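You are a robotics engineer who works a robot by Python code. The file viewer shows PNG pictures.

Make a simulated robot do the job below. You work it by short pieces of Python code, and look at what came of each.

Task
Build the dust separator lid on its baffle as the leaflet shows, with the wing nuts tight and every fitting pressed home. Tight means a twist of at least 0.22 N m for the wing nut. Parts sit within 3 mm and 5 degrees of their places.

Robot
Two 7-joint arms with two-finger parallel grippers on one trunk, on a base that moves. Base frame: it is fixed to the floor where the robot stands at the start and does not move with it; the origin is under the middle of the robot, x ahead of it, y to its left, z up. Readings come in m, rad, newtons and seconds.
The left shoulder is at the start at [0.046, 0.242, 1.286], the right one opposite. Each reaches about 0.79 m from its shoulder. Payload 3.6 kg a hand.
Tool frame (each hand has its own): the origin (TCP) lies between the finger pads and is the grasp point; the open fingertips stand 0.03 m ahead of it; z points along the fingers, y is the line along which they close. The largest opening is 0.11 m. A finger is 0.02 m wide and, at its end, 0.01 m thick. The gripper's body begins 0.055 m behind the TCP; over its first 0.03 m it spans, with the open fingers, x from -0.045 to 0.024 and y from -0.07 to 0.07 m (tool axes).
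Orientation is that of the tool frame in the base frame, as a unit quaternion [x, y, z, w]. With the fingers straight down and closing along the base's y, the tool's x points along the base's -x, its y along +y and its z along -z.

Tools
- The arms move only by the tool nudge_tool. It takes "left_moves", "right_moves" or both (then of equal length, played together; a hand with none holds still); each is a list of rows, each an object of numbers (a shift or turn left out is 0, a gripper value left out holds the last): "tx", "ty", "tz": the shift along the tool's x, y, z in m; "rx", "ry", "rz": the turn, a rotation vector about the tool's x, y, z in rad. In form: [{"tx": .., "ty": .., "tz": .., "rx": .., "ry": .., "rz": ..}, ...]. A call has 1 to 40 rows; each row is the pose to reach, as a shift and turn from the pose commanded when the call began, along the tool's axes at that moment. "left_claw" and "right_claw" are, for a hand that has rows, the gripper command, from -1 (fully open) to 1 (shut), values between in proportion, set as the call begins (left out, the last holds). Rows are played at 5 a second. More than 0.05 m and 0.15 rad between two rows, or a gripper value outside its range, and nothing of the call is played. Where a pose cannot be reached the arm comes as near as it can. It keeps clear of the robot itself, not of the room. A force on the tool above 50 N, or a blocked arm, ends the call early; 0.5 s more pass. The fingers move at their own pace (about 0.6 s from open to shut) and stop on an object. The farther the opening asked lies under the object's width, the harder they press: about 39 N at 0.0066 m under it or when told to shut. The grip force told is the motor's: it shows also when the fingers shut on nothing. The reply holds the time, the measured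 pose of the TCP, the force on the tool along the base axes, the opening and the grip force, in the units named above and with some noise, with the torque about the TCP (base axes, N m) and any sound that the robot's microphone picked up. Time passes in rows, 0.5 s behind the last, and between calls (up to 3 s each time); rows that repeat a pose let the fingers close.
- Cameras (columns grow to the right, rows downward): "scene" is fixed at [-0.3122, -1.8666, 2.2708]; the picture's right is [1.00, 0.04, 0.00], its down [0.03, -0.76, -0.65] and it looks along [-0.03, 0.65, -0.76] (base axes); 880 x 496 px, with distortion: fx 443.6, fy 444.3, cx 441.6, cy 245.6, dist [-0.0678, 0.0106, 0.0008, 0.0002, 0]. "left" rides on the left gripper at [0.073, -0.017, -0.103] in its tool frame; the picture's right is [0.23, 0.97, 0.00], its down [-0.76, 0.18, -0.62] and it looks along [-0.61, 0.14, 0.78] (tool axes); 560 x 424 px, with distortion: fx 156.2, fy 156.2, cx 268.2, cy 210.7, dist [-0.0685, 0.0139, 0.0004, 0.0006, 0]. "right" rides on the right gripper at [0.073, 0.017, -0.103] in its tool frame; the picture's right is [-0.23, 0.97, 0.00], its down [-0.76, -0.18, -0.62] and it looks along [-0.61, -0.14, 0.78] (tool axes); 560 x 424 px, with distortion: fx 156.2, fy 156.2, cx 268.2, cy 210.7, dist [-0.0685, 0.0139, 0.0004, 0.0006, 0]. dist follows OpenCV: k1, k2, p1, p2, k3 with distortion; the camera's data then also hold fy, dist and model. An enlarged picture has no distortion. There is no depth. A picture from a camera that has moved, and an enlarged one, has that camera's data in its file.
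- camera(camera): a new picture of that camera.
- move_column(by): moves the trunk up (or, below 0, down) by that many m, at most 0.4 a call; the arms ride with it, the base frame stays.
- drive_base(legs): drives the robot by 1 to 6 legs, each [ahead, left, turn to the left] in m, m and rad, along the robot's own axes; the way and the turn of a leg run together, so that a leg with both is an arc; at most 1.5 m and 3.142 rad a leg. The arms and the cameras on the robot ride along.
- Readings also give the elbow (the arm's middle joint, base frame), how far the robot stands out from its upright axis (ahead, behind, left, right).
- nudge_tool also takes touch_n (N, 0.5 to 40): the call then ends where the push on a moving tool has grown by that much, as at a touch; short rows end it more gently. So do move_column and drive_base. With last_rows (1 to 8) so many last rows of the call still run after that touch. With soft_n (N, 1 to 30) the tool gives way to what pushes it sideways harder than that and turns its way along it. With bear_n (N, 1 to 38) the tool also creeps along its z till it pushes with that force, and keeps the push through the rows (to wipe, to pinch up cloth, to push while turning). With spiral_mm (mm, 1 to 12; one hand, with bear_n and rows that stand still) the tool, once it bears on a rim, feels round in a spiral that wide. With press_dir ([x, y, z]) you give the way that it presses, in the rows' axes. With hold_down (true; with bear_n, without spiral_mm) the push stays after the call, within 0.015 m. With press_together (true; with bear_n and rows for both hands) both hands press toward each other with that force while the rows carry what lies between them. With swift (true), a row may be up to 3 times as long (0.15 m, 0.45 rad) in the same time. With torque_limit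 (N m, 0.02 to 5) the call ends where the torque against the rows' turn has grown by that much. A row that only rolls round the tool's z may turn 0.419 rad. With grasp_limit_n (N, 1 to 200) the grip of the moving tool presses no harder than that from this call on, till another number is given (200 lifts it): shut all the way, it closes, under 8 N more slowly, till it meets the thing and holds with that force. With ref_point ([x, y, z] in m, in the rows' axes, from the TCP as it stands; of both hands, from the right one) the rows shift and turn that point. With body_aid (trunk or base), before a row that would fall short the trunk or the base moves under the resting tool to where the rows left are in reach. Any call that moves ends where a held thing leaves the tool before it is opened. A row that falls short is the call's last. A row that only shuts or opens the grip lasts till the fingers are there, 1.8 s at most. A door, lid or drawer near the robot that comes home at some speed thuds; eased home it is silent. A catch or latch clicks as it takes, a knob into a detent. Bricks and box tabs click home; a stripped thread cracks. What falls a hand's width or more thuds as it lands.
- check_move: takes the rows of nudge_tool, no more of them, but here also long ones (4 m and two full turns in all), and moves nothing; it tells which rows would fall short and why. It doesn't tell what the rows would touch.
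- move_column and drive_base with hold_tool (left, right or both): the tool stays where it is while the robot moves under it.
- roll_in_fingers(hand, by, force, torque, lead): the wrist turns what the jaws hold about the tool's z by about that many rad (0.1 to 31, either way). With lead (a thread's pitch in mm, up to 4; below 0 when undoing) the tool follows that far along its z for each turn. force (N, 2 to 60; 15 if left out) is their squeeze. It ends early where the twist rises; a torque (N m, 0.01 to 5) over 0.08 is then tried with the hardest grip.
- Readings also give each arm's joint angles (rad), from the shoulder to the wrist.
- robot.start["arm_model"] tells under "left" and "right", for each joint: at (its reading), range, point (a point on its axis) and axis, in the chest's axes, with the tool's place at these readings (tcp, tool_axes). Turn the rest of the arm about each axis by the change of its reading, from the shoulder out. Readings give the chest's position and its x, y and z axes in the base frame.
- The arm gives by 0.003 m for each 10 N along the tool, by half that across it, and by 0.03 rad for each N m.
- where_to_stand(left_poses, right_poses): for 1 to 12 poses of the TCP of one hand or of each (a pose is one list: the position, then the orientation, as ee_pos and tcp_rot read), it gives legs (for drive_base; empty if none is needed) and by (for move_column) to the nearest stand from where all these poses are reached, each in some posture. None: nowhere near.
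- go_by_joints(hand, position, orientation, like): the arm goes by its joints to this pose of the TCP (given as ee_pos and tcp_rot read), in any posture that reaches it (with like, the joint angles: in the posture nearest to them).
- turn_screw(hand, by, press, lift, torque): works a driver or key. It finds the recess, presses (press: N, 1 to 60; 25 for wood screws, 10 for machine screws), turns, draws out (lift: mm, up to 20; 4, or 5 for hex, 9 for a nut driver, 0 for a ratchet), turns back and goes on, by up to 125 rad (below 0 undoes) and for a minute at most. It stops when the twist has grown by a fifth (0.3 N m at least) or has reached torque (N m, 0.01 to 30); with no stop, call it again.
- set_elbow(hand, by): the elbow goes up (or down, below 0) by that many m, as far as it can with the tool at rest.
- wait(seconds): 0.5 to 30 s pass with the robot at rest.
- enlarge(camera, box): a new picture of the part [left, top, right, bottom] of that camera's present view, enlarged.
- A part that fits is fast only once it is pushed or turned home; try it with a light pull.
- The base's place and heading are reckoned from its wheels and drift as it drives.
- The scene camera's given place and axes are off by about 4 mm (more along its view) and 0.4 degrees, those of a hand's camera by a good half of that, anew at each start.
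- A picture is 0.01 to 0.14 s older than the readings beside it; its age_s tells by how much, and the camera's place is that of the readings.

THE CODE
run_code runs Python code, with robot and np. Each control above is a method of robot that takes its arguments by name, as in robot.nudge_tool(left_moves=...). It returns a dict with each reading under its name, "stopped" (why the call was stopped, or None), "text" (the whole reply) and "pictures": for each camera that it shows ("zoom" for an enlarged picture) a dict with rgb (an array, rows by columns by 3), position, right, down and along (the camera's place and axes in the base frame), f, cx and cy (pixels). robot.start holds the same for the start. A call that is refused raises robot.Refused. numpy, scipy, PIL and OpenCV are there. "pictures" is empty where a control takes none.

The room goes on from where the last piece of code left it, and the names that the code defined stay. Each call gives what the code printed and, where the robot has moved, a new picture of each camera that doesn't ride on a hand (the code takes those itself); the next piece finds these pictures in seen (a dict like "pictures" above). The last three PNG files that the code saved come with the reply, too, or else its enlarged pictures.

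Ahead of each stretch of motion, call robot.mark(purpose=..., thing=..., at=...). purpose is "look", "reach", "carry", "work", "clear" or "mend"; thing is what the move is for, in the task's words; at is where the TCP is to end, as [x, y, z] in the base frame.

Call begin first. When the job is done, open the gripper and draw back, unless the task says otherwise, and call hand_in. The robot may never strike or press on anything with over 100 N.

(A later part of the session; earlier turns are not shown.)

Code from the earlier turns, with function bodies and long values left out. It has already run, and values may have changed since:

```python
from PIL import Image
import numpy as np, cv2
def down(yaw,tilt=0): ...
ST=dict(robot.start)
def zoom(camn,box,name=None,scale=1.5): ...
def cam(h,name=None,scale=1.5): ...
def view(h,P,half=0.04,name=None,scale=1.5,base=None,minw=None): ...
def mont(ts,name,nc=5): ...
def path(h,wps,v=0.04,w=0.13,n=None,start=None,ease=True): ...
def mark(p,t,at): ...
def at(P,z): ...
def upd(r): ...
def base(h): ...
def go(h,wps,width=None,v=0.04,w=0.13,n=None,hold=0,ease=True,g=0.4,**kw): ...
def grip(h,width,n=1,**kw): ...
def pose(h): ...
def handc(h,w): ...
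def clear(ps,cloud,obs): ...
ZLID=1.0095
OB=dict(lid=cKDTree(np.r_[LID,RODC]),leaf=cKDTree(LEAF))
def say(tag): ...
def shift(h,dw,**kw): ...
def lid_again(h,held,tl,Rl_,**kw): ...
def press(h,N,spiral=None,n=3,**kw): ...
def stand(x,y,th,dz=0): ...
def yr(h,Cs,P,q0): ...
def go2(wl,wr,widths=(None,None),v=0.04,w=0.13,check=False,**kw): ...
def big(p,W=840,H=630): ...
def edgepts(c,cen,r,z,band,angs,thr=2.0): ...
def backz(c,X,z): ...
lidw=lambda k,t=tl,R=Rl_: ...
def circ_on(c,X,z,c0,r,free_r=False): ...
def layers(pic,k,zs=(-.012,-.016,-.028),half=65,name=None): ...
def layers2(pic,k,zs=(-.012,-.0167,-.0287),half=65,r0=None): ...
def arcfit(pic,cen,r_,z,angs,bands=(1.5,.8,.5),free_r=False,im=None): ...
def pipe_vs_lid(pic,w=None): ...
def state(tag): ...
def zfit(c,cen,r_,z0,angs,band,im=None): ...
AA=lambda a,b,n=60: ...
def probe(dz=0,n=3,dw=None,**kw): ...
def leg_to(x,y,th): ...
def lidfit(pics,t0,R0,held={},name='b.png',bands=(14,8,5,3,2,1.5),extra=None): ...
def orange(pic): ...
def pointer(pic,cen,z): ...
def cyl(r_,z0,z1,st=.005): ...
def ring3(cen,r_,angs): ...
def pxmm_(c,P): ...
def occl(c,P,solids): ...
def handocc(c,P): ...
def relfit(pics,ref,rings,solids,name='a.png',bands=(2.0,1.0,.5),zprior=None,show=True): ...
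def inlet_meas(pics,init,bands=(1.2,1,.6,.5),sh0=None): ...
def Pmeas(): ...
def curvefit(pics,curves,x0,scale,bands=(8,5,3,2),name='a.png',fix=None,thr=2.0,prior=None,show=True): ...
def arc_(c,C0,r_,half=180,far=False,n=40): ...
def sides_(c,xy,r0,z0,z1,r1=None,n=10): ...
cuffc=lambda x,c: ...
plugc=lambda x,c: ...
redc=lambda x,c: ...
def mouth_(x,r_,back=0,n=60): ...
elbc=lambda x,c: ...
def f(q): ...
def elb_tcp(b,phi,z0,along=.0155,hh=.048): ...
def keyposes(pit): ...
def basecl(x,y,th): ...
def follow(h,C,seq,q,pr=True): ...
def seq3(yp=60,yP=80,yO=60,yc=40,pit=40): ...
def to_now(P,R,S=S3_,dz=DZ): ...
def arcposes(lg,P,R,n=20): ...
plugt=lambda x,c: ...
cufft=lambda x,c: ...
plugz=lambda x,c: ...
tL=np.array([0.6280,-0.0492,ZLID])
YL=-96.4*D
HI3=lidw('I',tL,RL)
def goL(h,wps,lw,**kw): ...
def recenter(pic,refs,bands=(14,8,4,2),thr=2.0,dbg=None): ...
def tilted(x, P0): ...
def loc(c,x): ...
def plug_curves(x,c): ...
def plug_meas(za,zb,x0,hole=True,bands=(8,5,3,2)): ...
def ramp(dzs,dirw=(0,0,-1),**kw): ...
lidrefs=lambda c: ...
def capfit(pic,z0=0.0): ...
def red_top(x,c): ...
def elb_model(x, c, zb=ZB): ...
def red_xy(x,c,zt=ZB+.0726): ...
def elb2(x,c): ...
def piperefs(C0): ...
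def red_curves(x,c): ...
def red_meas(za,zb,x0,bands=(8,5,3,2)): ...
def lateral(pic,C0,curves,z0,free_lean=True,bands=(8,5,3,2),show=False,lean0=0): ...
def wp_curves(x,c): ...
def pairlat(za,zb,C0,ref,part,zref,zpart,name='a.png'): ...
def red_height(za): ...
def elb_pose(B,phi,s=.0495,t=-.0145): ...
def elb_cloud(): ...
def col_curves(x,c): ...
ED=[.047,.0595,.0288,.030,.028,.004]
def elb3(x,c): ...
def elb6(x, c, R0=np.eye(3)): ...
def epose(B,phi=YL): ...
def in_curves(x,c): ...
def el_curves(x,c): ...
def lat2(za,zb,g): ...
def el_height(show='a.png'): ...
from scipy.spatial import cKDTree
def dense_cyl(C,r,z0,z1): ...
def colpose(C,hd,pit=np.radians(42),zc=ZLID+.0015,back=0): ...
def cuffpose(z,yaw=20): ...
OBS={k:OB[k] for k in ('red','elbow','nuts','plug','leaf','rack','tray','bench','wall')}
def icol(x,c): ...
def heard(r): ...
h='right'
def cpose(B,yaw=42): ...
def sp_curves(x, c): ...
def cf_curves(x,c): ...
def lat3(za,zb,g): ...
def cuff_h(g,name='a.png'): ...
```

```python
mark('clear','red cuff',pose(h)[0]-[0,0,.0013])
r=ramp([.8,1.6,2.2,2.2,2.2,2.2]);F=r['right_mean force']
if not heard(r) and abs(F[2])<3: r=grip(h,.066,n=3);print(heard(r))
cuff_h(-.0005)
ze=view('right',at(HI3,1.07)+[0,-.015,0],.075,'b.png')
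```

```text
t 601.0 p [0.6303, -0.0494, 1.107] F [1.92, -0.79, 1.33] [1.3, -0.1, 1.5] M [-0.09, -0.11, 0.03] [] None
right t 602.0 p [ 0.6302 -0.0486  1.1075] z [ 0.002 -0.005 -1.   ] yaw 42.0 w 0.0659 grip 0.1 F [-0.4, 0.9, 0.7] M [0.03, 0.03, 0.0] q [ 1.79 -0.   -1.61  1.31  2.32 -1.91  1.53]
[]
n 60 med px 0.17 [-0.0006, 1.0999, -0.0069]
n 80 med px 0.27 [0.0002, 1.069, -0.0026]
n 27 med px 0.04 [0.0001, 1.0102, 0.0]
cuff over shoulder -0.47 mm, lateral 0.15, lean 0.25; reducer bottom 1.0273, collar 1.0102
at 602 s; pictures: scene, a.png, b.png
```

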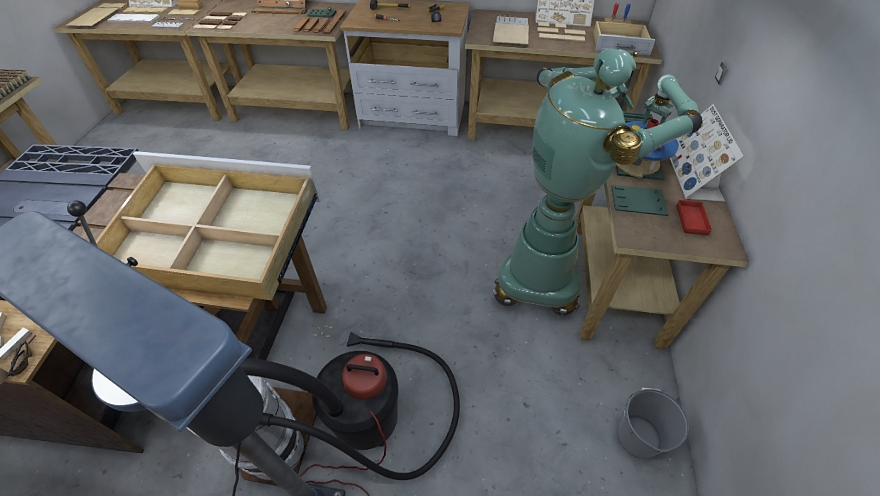

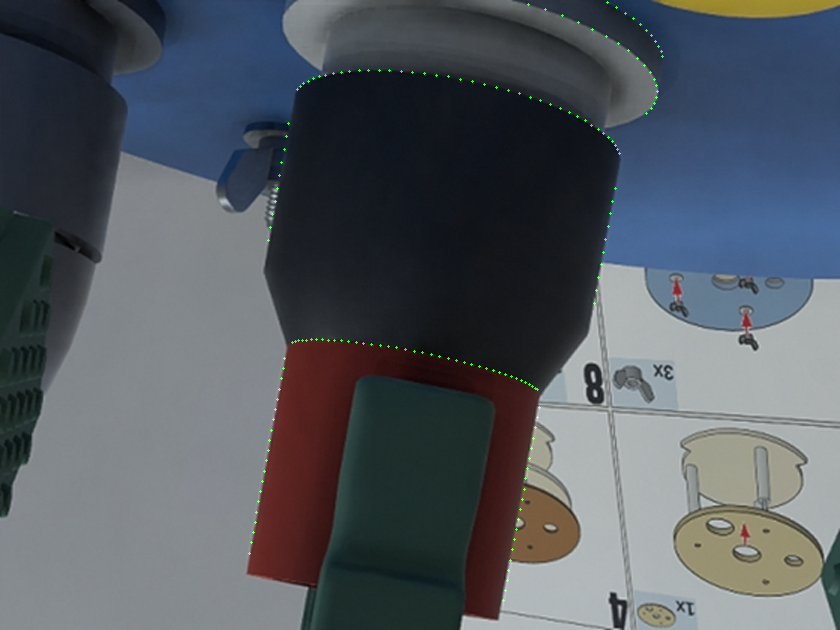

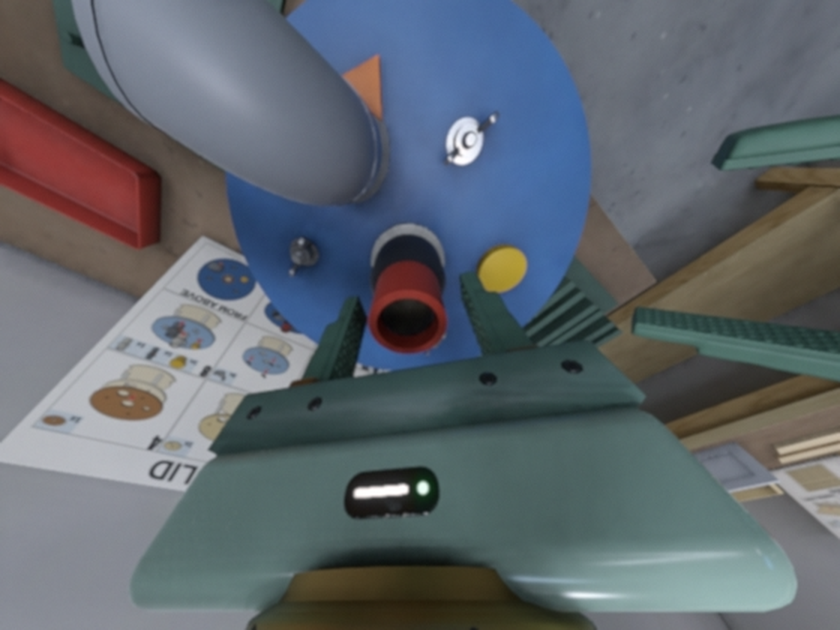

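```python
OB['cuff']=cKDTree(dense_cyl(tL,.0224,1.0688,1.1088));OBS['cuff']=OB['cuff']
for hd in (118,124,130,136):
  for pit in (48,50,52):
    ps=[colpose(tL,np.radians(hd),np.radians(pit),zc=ZLID+.0005,back=b) for b in (0,.01,.02,.03,.045)]
    hc=handc('left',.074);print(hd,pit,clear(ps,hc,{k:OB[k] for k in ('red','cuff','elbow','nuts','plug')}),'cam z %.3f'%(ps[0][0]+hc[hc[:,0]>.05]@ps[0][1].T)[:,2].min())
```

```text
118 48 {'red': 0.004, 'cuff': 0.004, 'elbow': 0.018, 'nuts': 0.005, 'plug': 0.034} cam z 1.023
118 50 {'red': 0.004, 'cuff': 0.008, 'elbow': 0.018, 'nuts': 0.004, 'plug': 0.032} cam z 1.018
118 52 {'red': 0.004, 'cuff': 0.011, 'elbow': 0.018, 'nuts': 0.004, 'plug': 0.03} cam z 1.013
124 48 {'red': 0.004, 'cuff': 0.004, 'elbow': 0.016, 'nuts': 0.006, 'plug': 0.035} cam z 1.023
124 50 {'red': 0.004, 'cuff': 0.008, 'elbow': 0.016, 'nuts': 0.005, 'plug': 0.032} cam z 1.018
124 52 {'red': 0.004, 'cuff': 0.011, 'elbow': 0.016, 'nuts': 0.003, 'plug': 0.03} cam z 1.013
130 48 {'red': 0.004, 'cuff': 0.004, 'elbow': 0.012, 'nuts': 0.008, 'plug': 0.033} cam z 1.023
130 50 {'red': 0.004, 'cuff': 0.008, 'elbow': 0.013, 'nuts': 0.006, 'plug': 0.031} cam z 1.018
130 52 {'red': 0.004, 'cuff': 0.011, 'elbow': 0.014, 'nuts': 0.005, 'plug': 0.029} cam z 1.013
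136 48 {'red': 0.004, 'cuff': 0.004, 'elbow': 0.009, 'nuts': 0.01, 'plug': 0.029} cam z 1.023
136 50 {'red': 0.004, 'cuff': 0.008, 'elbow': 0.009, 'nuts': 0.009, 'plug': 0.027} cam z 1.018
136 52 {'red': 0.004, 'cuff': 0.011, 'elbow': 0.009, 'nuts': 0.007, 'plug': 0.026} cam z 1.013
at 602 s; pictures: none, as the robot has not moved
```

```python
HD=np.radians(132);PW=np.radians(50);pp,Rp=colpose(tL+[.0007,-.001,0],HD,PW,zc=ZLID+.001,back=.04)
pR,RR=base('right');pLl,RLl=base('left')
wr=[(pR+[0,0,.05],RR),(np.array([.665,-.12,1.185]),down(np.radians(42))),(np.array([.69,-.18,1.19]),down(np.radians(42)))]
wl=[(pLl+[.008,-.009,-.001],RLl),(pp-.03*Rp[:,2],Rp),(pp,Rp)]
t,pl_,pr_=go2(wl,wr,check=True,v=.025);print(t,len(pl_))
cl=clear(pl_,handc('left',.074),OBS);cr=clear(pr_,handc('right',.066),OBS);print('L',cl,'R',cr)
dh=min(cKDTree(a[0]+handc('left',.074)@a[1].T).query(b[0]+handc('right',.066)@b[1].T)[0].min() for a,b in zip(pl_,pr_));print('hands',dh)
if 'every row' in t and min(cl.values())>.008 and min(cr.values())>.006 and dh>.04:
    mark('mend','white pipe',pp)
    r=go2(wl,wr,v=.025);print(heard(r))
    h='left';zw=view('left',at(tL,ZLID+.02),.05);xW=curvefit([zw],lambda x,c:col_curves(x,c)[:5],[tL[0],tL[1],ZLID+.001],[.005]*3,bands=(14,8,4,2),name='a.png');cam('left','b.png');cam('right','c.png')
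```

```text
every row is in reach 9
L {'red': 0.012, 'elbow': 0.031, 'nuts': 0.015, 'plug': 0.031, 'leaf': 0.229, 'rack': 0.149, 'tray': 0.363, 'bench': 0.299, 'wall': 0.363, 'cuff': 0.024} R {'red': 0.014, 'elbow': 0.059, 'nuts': 0.07, 'plug': 0.077, 'leaf': 0.206, 'rack': 0.237, 'tray': 0.302, 'bench': 0.311, 'wall': 0.214, 'cuff': 0.01}
hands 0.07133099546606539
left t 604.3 p [ 0.5974 -0.0147  1.0628] z [ 0.511 -0.57  -0.644] yaw -47.9 w 0.0742 grip 0.0 F [0.0, -0.3, 0.2] M [0.02, 0.0, -0.03] q [ 0.75  0.75 -0.68  2.13  1.64 -1.35  0.18]
right t 604.3 p [ 0.6904 -0.1814  1.1869] z [ 0.003  0.005 -1.   ] yaw 42.0 w 0.0659 grip 0.1 F [0.8, -1.2, 0.5] M [0.0, 0.0, -0.02] q [ 1.95  0.41 -1.57  1.57  2.53 -2.07  1.48]
[]
n 140 med px 0.23 [0.6293, -0.05, 1.0097]
at 604 s; pictures: scene, a.png, b.png, c.png
```

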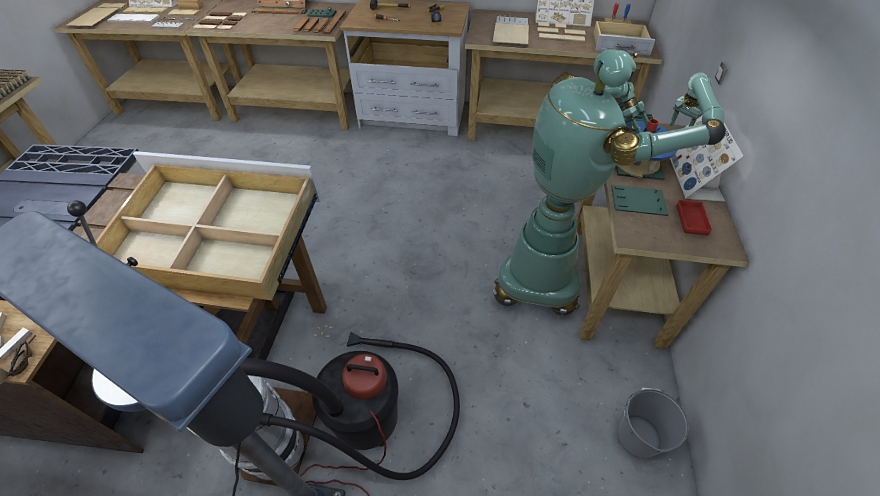

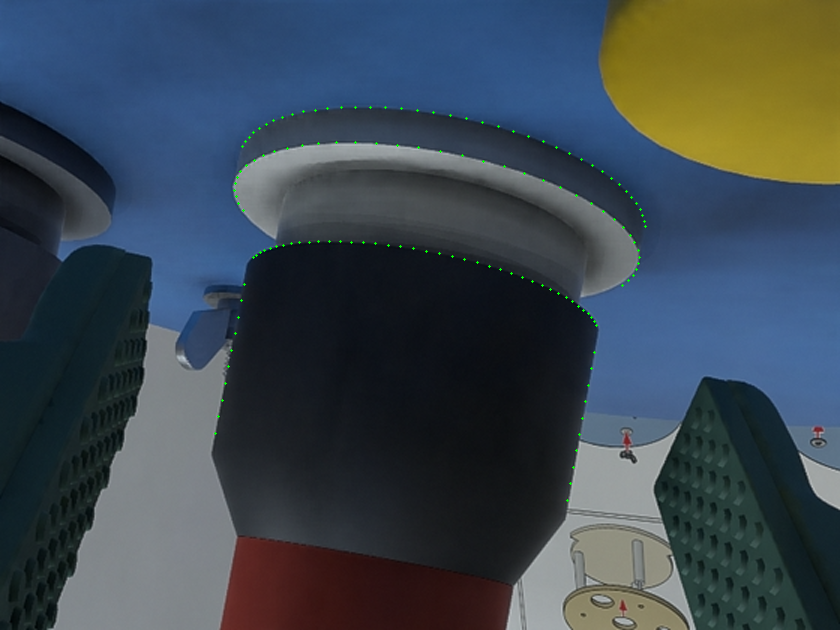

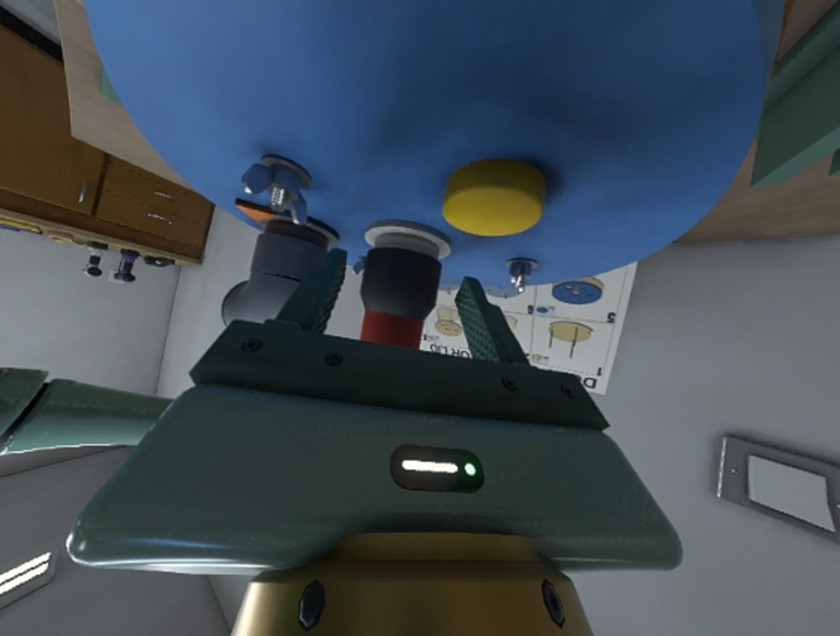

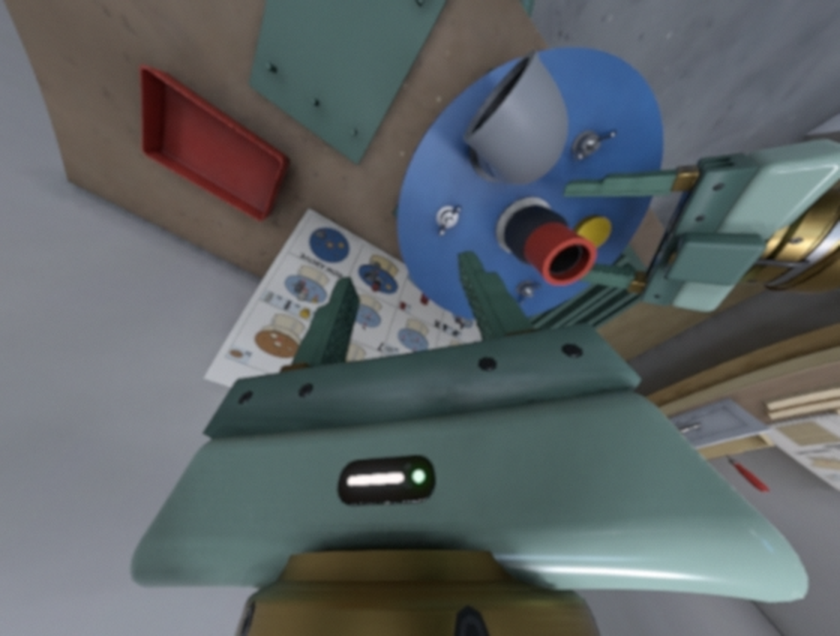

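```python
pg,Rg=colpose(xW-.001*np.array([np.cos(HD),np.sin(HD),0]),HD,PW,zc=xW[2]+.0004)
mark('mend','white pipe',pg)
r=go(h,[(pg-.015*Rg[:,2],Rg),(pg,Rg)],v=.008,touch_n=3,g=.4);print(r['stopped'],heard(r),pg)
zw=view('left',at(xW,ZLID+.012),.05,'a.png');xW2=curvefit([zw],lambda x,c:col_curves(x,c)[:5],xW,[.005]*3,bands=(14,8,4,2),name=None)
p,R=pose(h);print('collar centre in tool',R.T@(xW2-p),'corner',p+R@[.01,0,.03]);view('right',at(tL,1.07),.09,'b.png');print(ST['right_elbow'])
```

```text
left t 606.4 p [ 0.6185 -0.0381  1.0377] z [ 0.512 -0.57  -0.643] yaw -47.9 w 0.0742 grip 0.0 F [0.2, -0.1, 0.5] M [0.02, 0.03, 0.01] q [ 0.73  0.64 -0.73  2.04  1.53 -1.34  0.15]
None [] [ 0.61891876 -0.0384034   1.03708752]
n 140 med px 0.29 [0.6295, -0.0499, 1.0095]
collar centre in tool [0.01120102 0.00038176 0.03056614] corner [ 0.62948337 -0.05043546  1.01075337]
[0.6438, -0.4671, 1.3414]
at 606 s; pictures: scene, a.png, b.png
```

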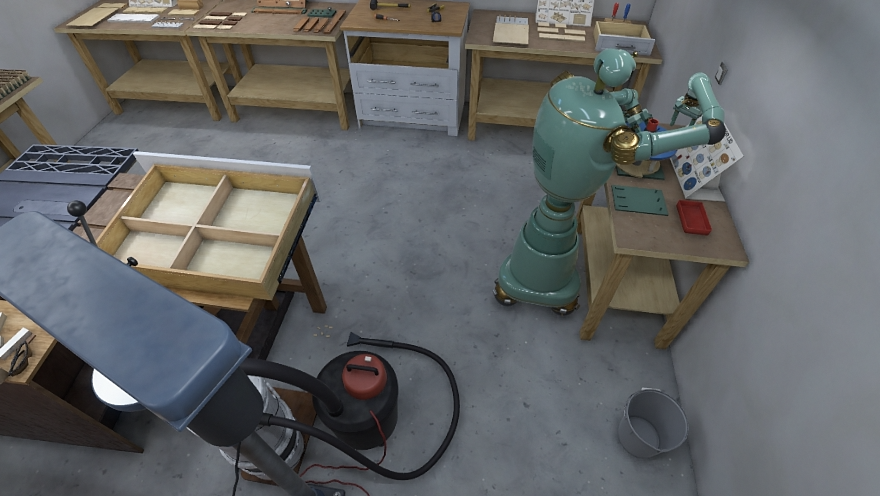

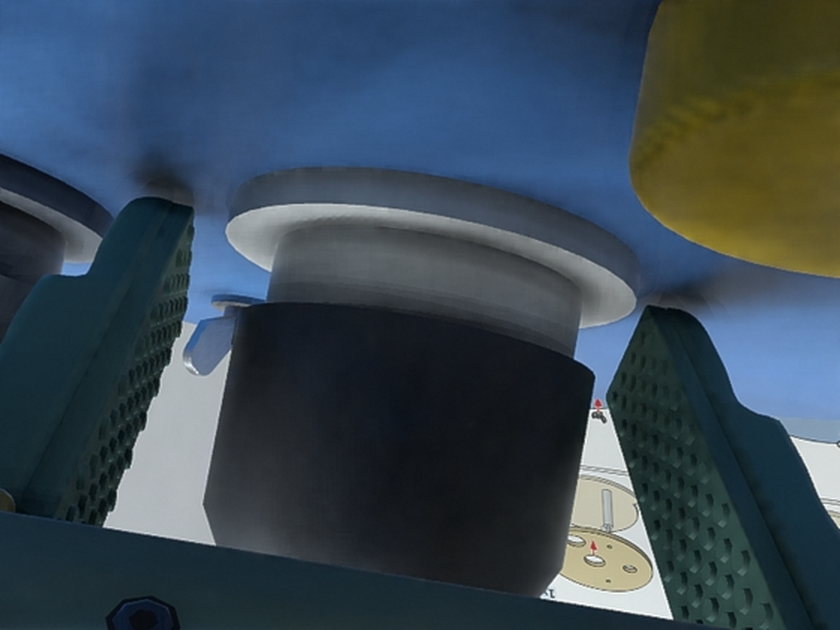

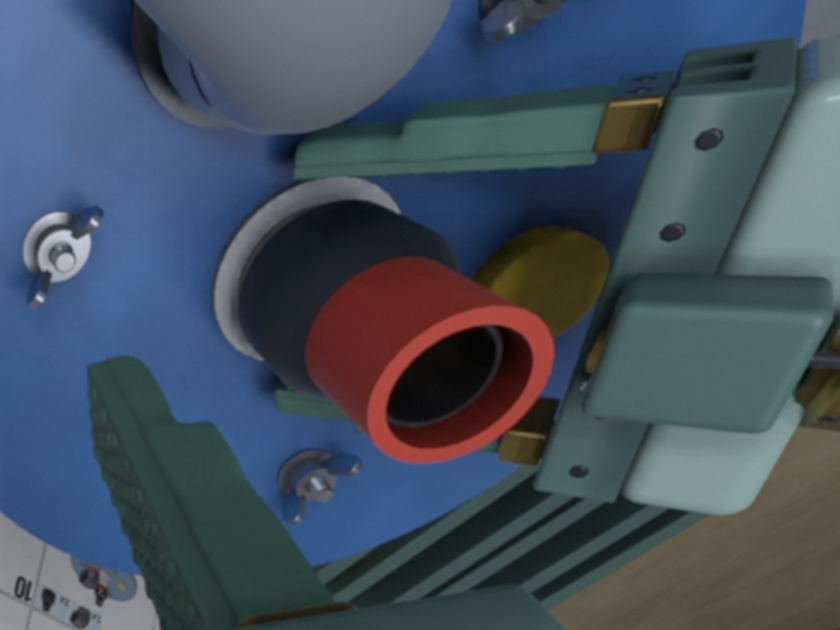

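```python
r=shift(h,pose(h)[1][:,1]*.0008+[0,0,-.0006],touch_n=3,v=.004);print(r['stopped'],heard(r))
r=grip(h,.05,n=3,grasp_limit_n=25);print(heard(r),r.get('left_mean force'))
zw=view('left',at(xW,ZLID+.012),.05,'a.png')
```

```text
left t 607.0 p [ 0.6188 -0.0379  1.0372] z [ 0.512 -0.57  -0.643] yaw -47.9 w 0.0742 grip 0.0 F [0.0, -0.1, 0.5] M [0.0, 0.01, -0.03] q [ 0.73  0.64 -0.73  2.04  1.53 -1.34  0.15]
None []
left t 608.2 p [ 0.6188 -0.0377  1.0377] z [ 0.515 -0.568 -0.642] yaw -47.9 w 0.0633 grip 22.7 F [-0.4, 0.2, 2.6] M [0.01, 0.02, 0.04] q [ 0.72  0.64 -0.73  2.04  1.53 -1.33  0.15]
  >> ['heard: snap']
['heard: snap'] [-0.58, 0.15, 1.1]
at 608 s; pictures: scene, a.png
```

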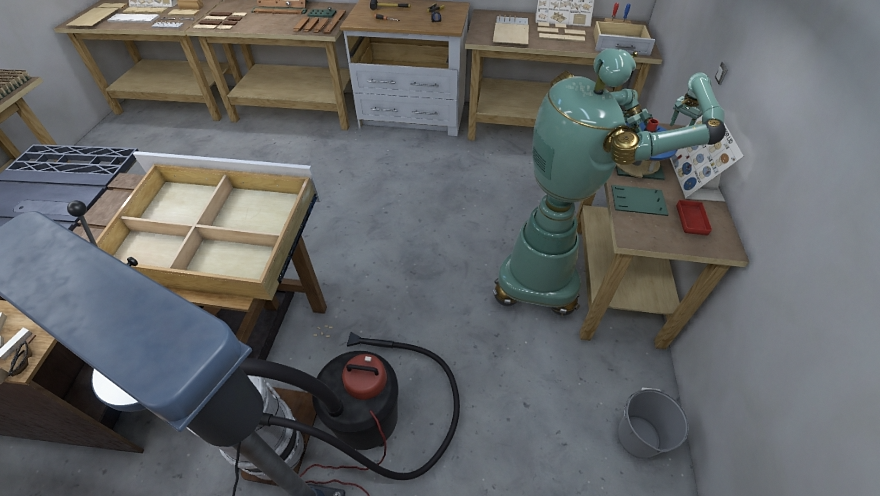

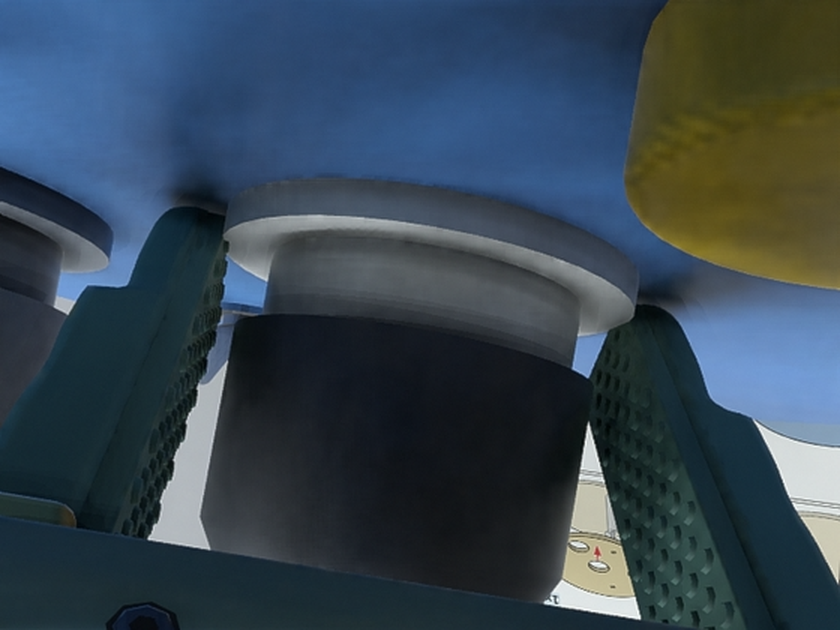

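```python
r=ramp([1,2,3,3.5,3.5,3.5,3.5]);print(ST['left_width'])
if not heard(r):
    F=r['left_mean force'][2];up=(F+3.6)/2.7
    r=ramp(list(-np.linspace(0,up,6)[1:])+[-up]*3)
zw=view('left',at(xW,ZLID+.012),.05);xW2=curvefit([zw],lambda x,c:col_curves(x,c)[:5],xW,[.005]*3,bands=(14,8,4,2),name='a.png');print(ST['left_width'])
```

```text
t 609.7 p [0.6194, -0.038, 1.0374] F [-0.58, 1.88, 7.38] [-0.8, 1.6, 7.8] M [-0.04, -0.05, -0.06] [] None
0.0633
t 611.4 p [0.6195, -0.0381, 1.0374] F [-0.7, 0.14, 1.11] [-0.8, 0.5, 0.5] M [0.0, 0.03, -0.01] [] None
n 127 med px 0.25 [0.6297, -0.0505, 1.0094]
0.0633
at 611 s; pictures: scene, a.png
```

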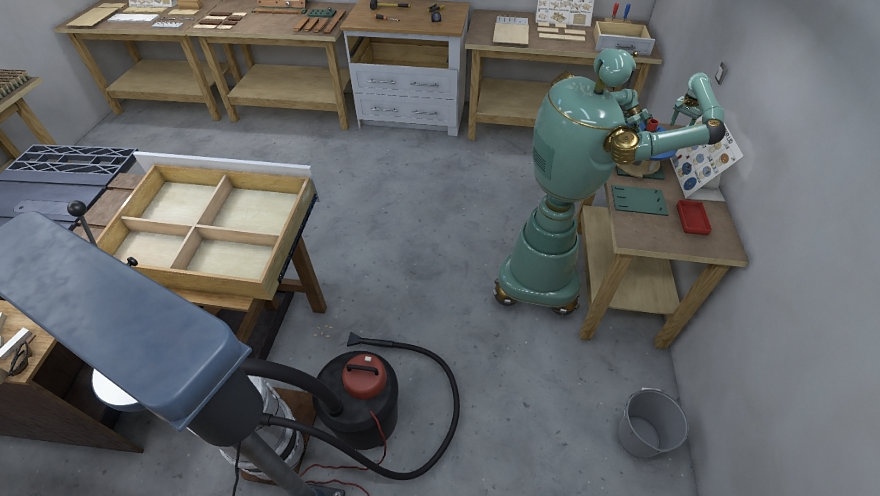

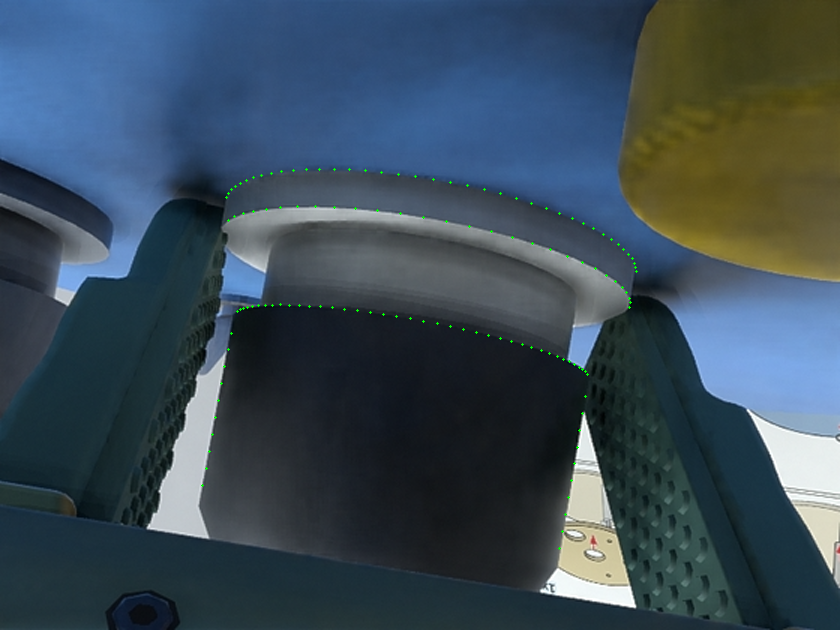

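```python
r=ramp([-1,-2,-2.8,-2.8,-2.8,-2.8])
zw=view('left',at(xW,ZLID+.012),.05);xW2=curvefit([zw],lambda x,c:col_curves(x,c)[:5],xW,[.005]*3,bands=(14,8,4,2),name='a.png');print(ST['left_width'])
```

```text
t 612.7 p [0.6197, -0.0382, 1.0376] F [-2.71, -0.84, -8.99] [-2.0, -1.7, -9.9] M [0.14, 0.1, -0.07] [] None
n 127 med px 0.25 [0.6294, -0.0502, 1.0114]
0.0633
at 613 s; pictures: scene, a.png
```

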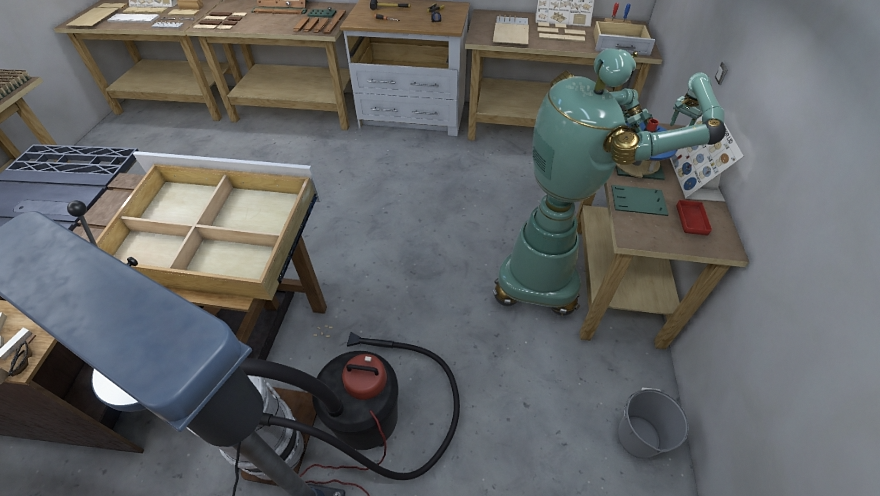

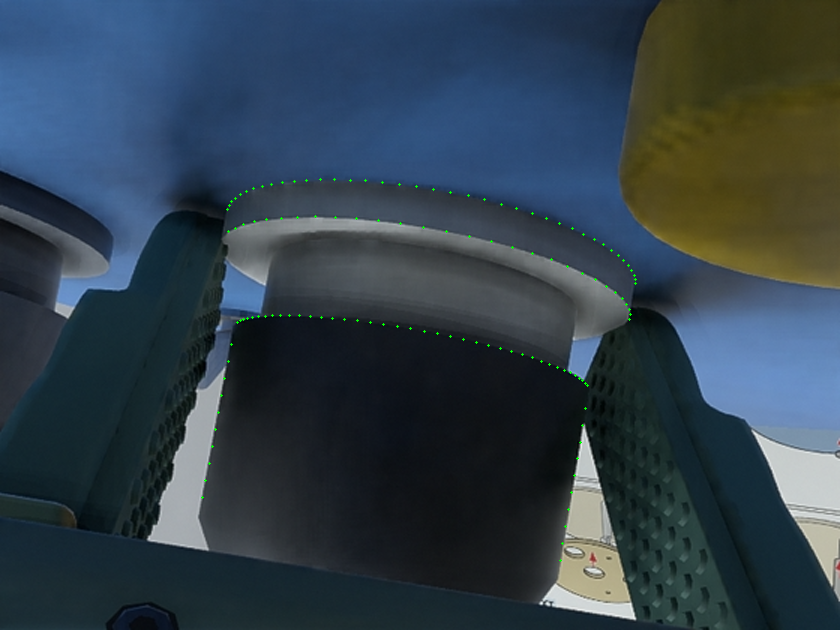

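```python
mark('clear','white pipe',pose(h)[0])
r=ramp([.9,1.8,2.6,2.6,2.6,2.6]);F=r['left_mean force']
if not heard(r) and abs(F[2])<3.5: r=grip(h,.075,n=4);print(heard(r))
zw=view('left',at(xW,ZLID+.012),.05);xW2=curvefit([zw],lambda x,c:col_curves(x,c)[:5],xW,[.005]*3,bands=(14,8,4,2),name='a.png');print(ST['left_width'])
```

```text
t 614.0 p [0.6197, -0.0382, 1.0376] F [-3.12, -0.98, -5.45] [-2.8, -0.5, -5.3] M [0.07, 0.1, -0.05] [] None
n 126 med px 0.31 [0.6284, -0.0506, 1.0104]
0.063
at 614 s; pictures: scene, a.png
```

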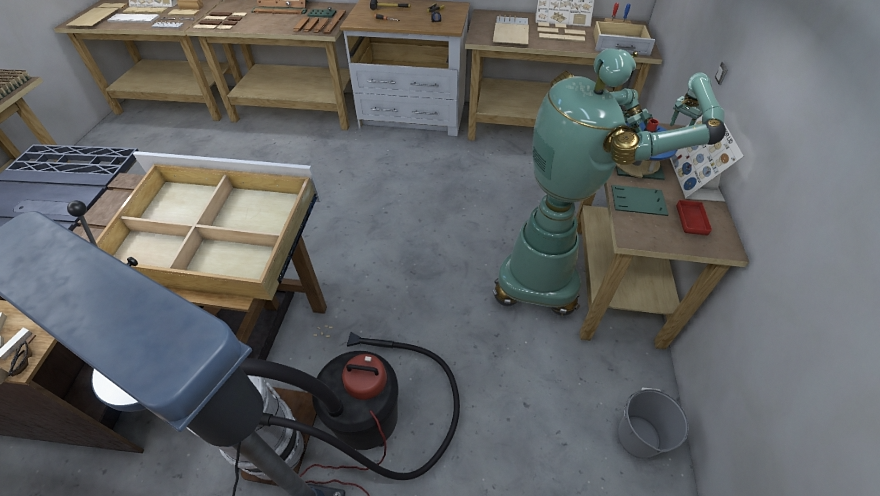

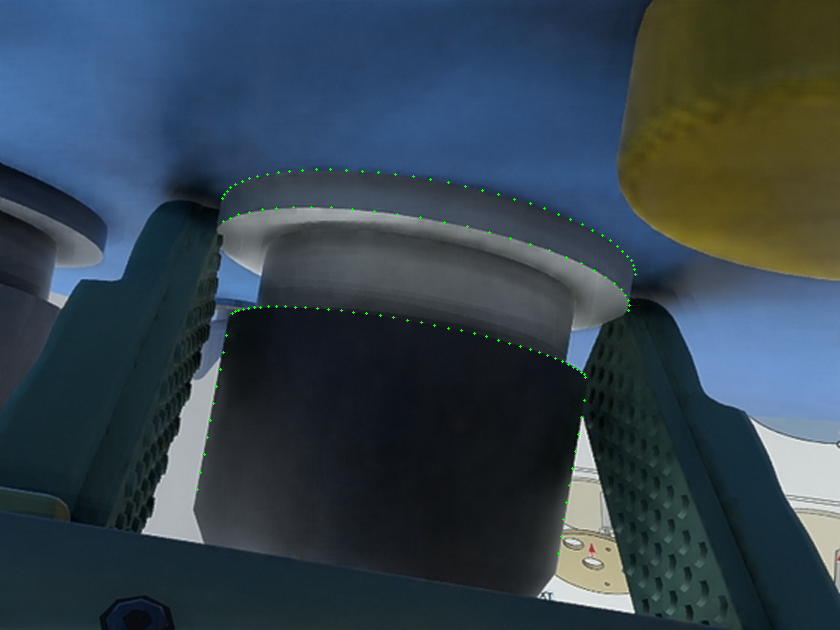

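```python
r=ramp([.8,1.6,1.6,1.6,1.6],dirw=(-.25,-.08,-1));F=r['left_mean force']
if not heard(r) and abs(F[2])<4.5: r=grip(h,.075,n=4);print(heard(r))
zw=view('left',at(xW,ZLID+.012),.05,'a.png');print(ST['left_width'])
```

```text
t 615.1 p [0.6196, -0.0381, 1.0375] F [-2.74, 1.58, -0.39] [-2.5, 1.6, 0.3] M [0.04, 0.08, -0.1] [] None
left t 616.3 p [ 0.6178 -0.0381  1.0357] z [ 0.513 -0.569 -0.643] yaw -48.0 w 0.0753 grip 0.0 F [0.5, 0.9, 1.6] M [-0.04, 0.0, -0.03] q [ 0.73  0.64 -0.73  2.04  1.53 -1.33  0.15]
[]
0.0753
at 616 s; pictures: scene, a.png
```

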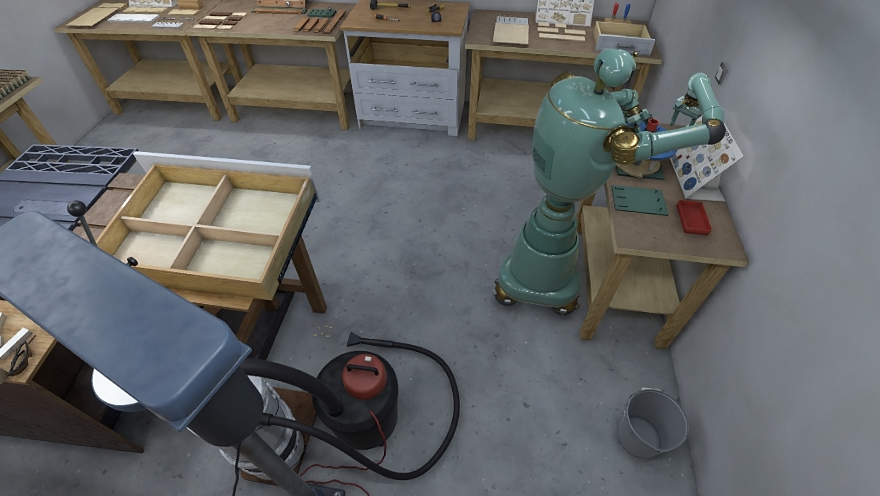

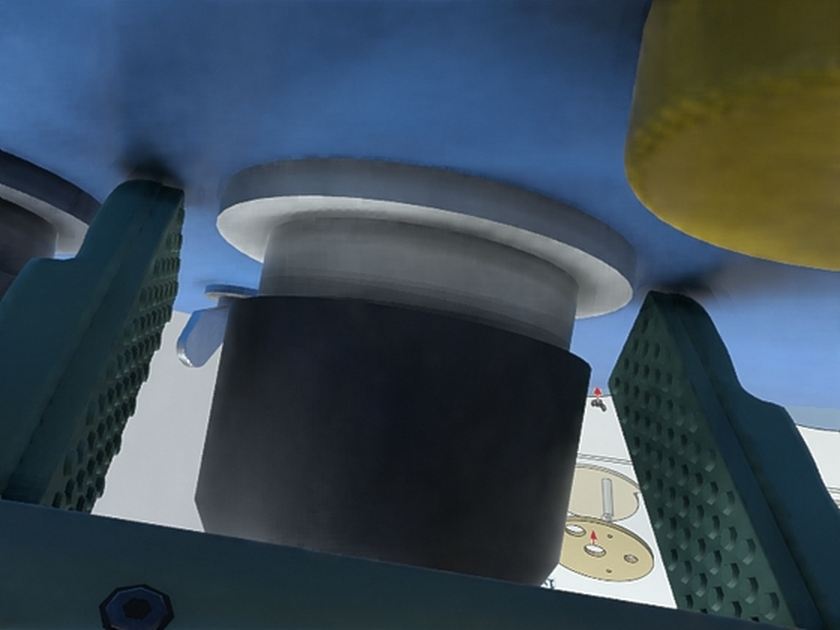

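```python
pLl,RLl=base('left');endL=np.array([.50,.105,1.14]);mark('clear','dust separator lid',endL)
w1=[(pLl-.025*RLl[:,2]+[0,0,.002],RLl),(pLl-.075*RLl[:,2]+[0,0,.002],RLl)]
print(clear(path('left',w1,v=.01,start=base('left')),handc('left',.075),OBS))
r=go('left',w1,v=.025,ease=False);print(heard(r))
pR,RR=base('right');wl=[(endL,down(np.radians(-52),np.radians(50)))];wr=[(np.array([.69,-.235,1.20]),RR)]
t,pl_,pr_=go2(wl,wr,check=True);print(t,clear(pl_,handc('left',.11),OBS),clear(pr_,handc('right',.11),OBS))
if 'every row' in t: r=go2(wl,wr,widths=(.11,.11));print(heard(r))
cam('left','a.png');cam('right','b.png');view('left',at(tL,1.0),.17,'c.png')
```

```text
{'red': 0.005, 'elbow': 0.013, 'nuts': 0.008, 'plug': 0.03, 'leaf': 0.201, 'rack': 0.14, 'tray': 0.33, 'bench': 0.268, 'wall': 0.343, 'cuff': 0.01}
left t 617.6 p [0.5804 0.0026 1.0855] z [ 0.513 -0.569 -0.643] yaw -48.0 w 0.0753 grip 0.0 F [-0.3, -0.6, 0.5] M [0.0, -0.03, -0.01] q [ 0.74  0.83 -0.62  2.18  1.73 -1.37  0.18]
[]
every row is in reach {'red': 0.059, 'elbow': 0.068, 'nuts': 0.035, 'plug': 0.047, 'leaf': 0.26, 'rack': 0.17, 'tray': 0.413, 'bench': 0.335, 'wall': 0.384, 'cuff': 0.06} {'red': 0.093, 'elbow': 0.068, 'nuts': 0.128, 'plug': 0.205, 'leaf': 0.192, 'rack': 0.369, 'tray': 0.286, 'bench': 0.304, 'wall': 0.208, 'cuff': 0.083}
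left t 619.0 p [0.4998 0.105  1.1412] z [ 0.477 -0.6   -0.643] yaw -51.8 w 0.11 grip 0.1 F [-0.2, -0.2, 0.9] M [0.01, 0.07, -0.03] q [ 0.52  1.3  -0.26  2.2   2.29 -1.3  -0.23]
right t 619.0 p [ 0.691  -0.2352  1.2015] z [-0.006  0.006 -1.   ] yaw 42.0 w 0.11 grip 0.0 F [-0.1, 1.3, -0.1] M [0.01, -0.01, -0.02] q [ 1.99  0.57 -1.58  1.7   2.59 -2.1   1.46]
[]
at 619 s; pictures: scene, a.png, b.png, c.png
```

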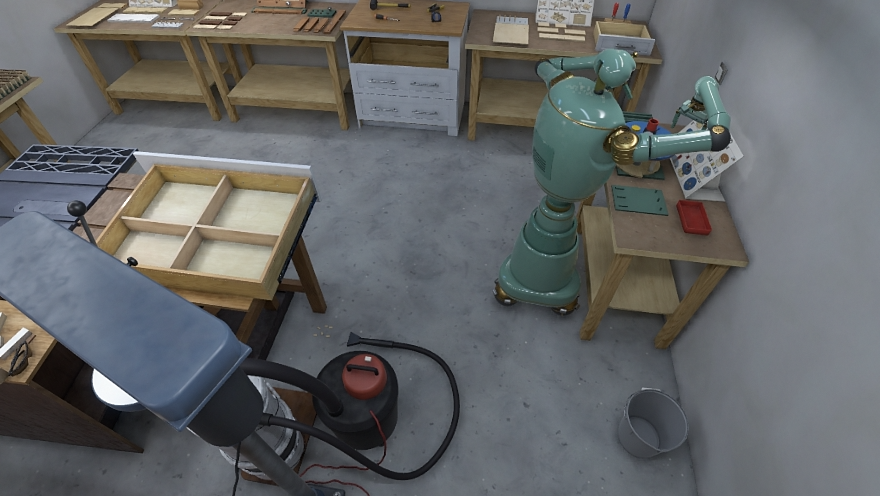

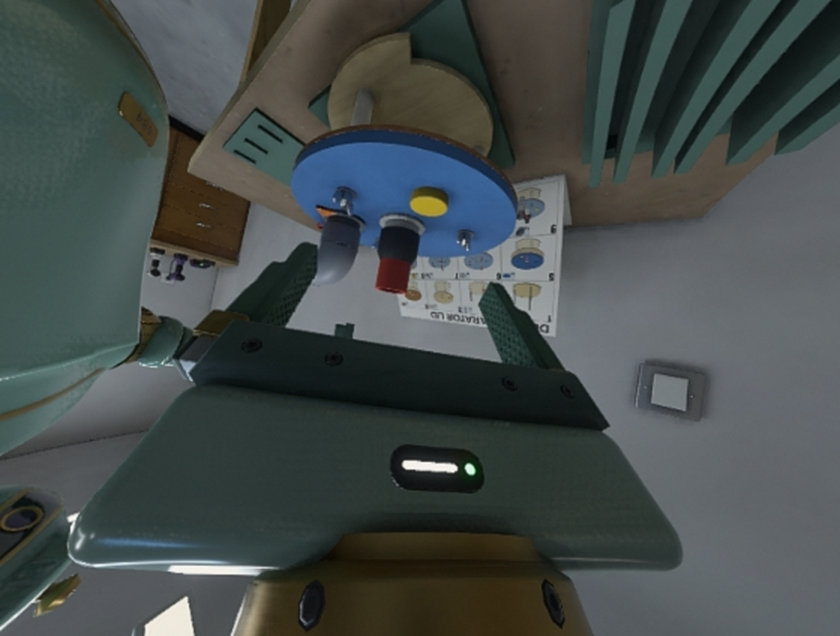

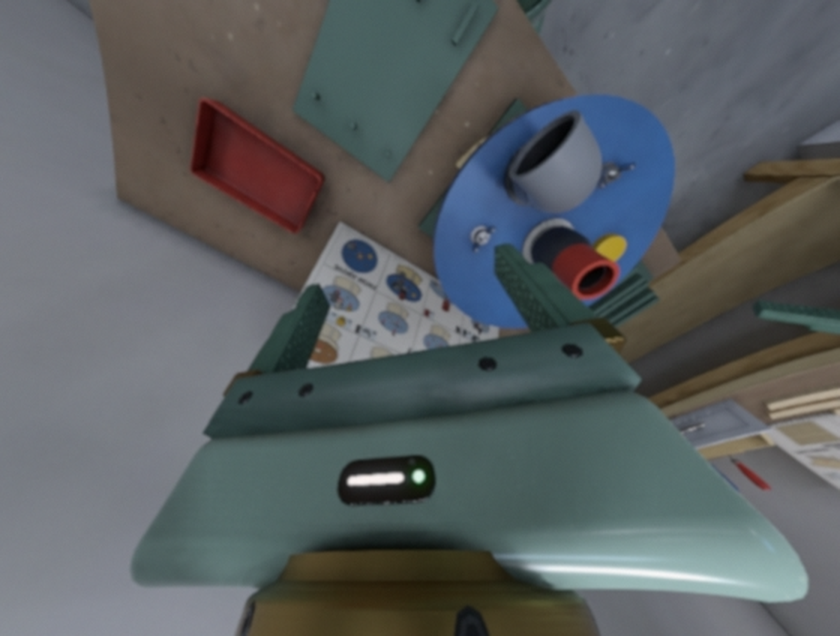

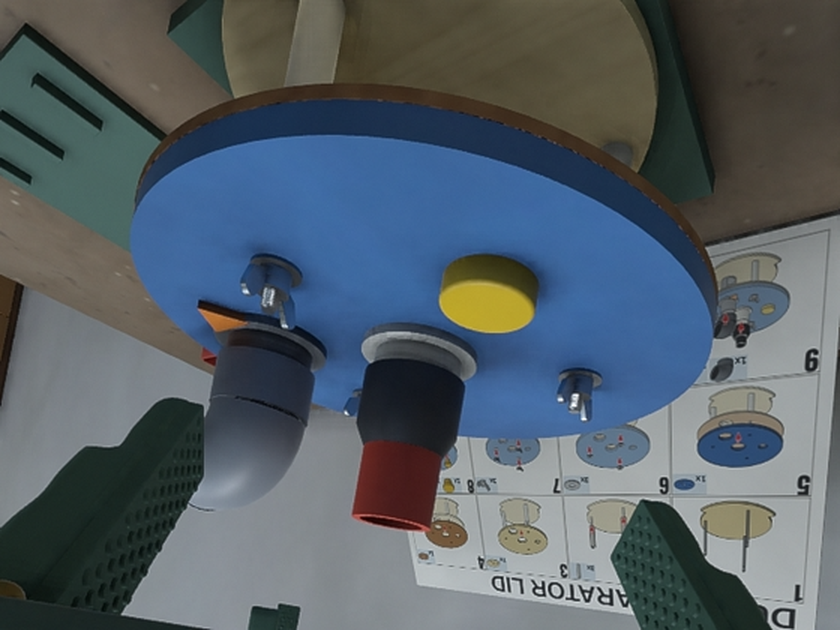

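```python
r=upd(robot.wait(seconds=2));print(heard(r))
ze=view('right',at(HI3,1.075)+[0,-.02,0],.06)
xe=curvefit([ze],lambda x,c:elb_model([x[0],x[1],x[2]]+ED,c,zb=x[3]),[HI3[0]+.002,HI3[1]-.001,YL,1.0266],[.004,.004,.06,.003],bands=(14,8,4,2),name=None);i0=curvefit.ims[0]
print('elbow heading',np.degrees(xe[2]))
el_height('a.png');i1=np.array(Image.open('a.png'))
cuff_h(-.0005);i2=np.array(Image.open('a.png'))
zf=zoom('right',[205,145,305,221]);i3=cv2.resize(zf['rgb'],(840,630))
mont([i0,i1,i2,i3],'a.png',2)
z=view('right',at(tL,1.03),.12,'b.png')
```

```text
[]
n 140 med px 0.17 [0.5822, -0.1288, -1.6863, 1.0247]
elbow heading -96.62039048843734
n 52 med px 0.53 [0.0003, 1.0558, 0.0]
n 83 med px 0.38 [-0.0003, 1.0286, -0.014]
lateral -0.58 depth on pipe 27.22 mm lean -0.80 z 1.0558139963711355 1.0285972286386988
n 60 med px 0.03 [-0.0007, 1.1006, -0.0057]
n 79 med px 0.03 [0.0001, 1.07, -0.0017]
n 30 med px 0.05 [-0.0002, 1.0109, 0.0]
cuff over shoulder -0.24 mm, lateral 0.14, lean 0.23; reducer bottom 1.0280, collar 1.0109
at 621 s; pictures: scene, a.png, b.png
```

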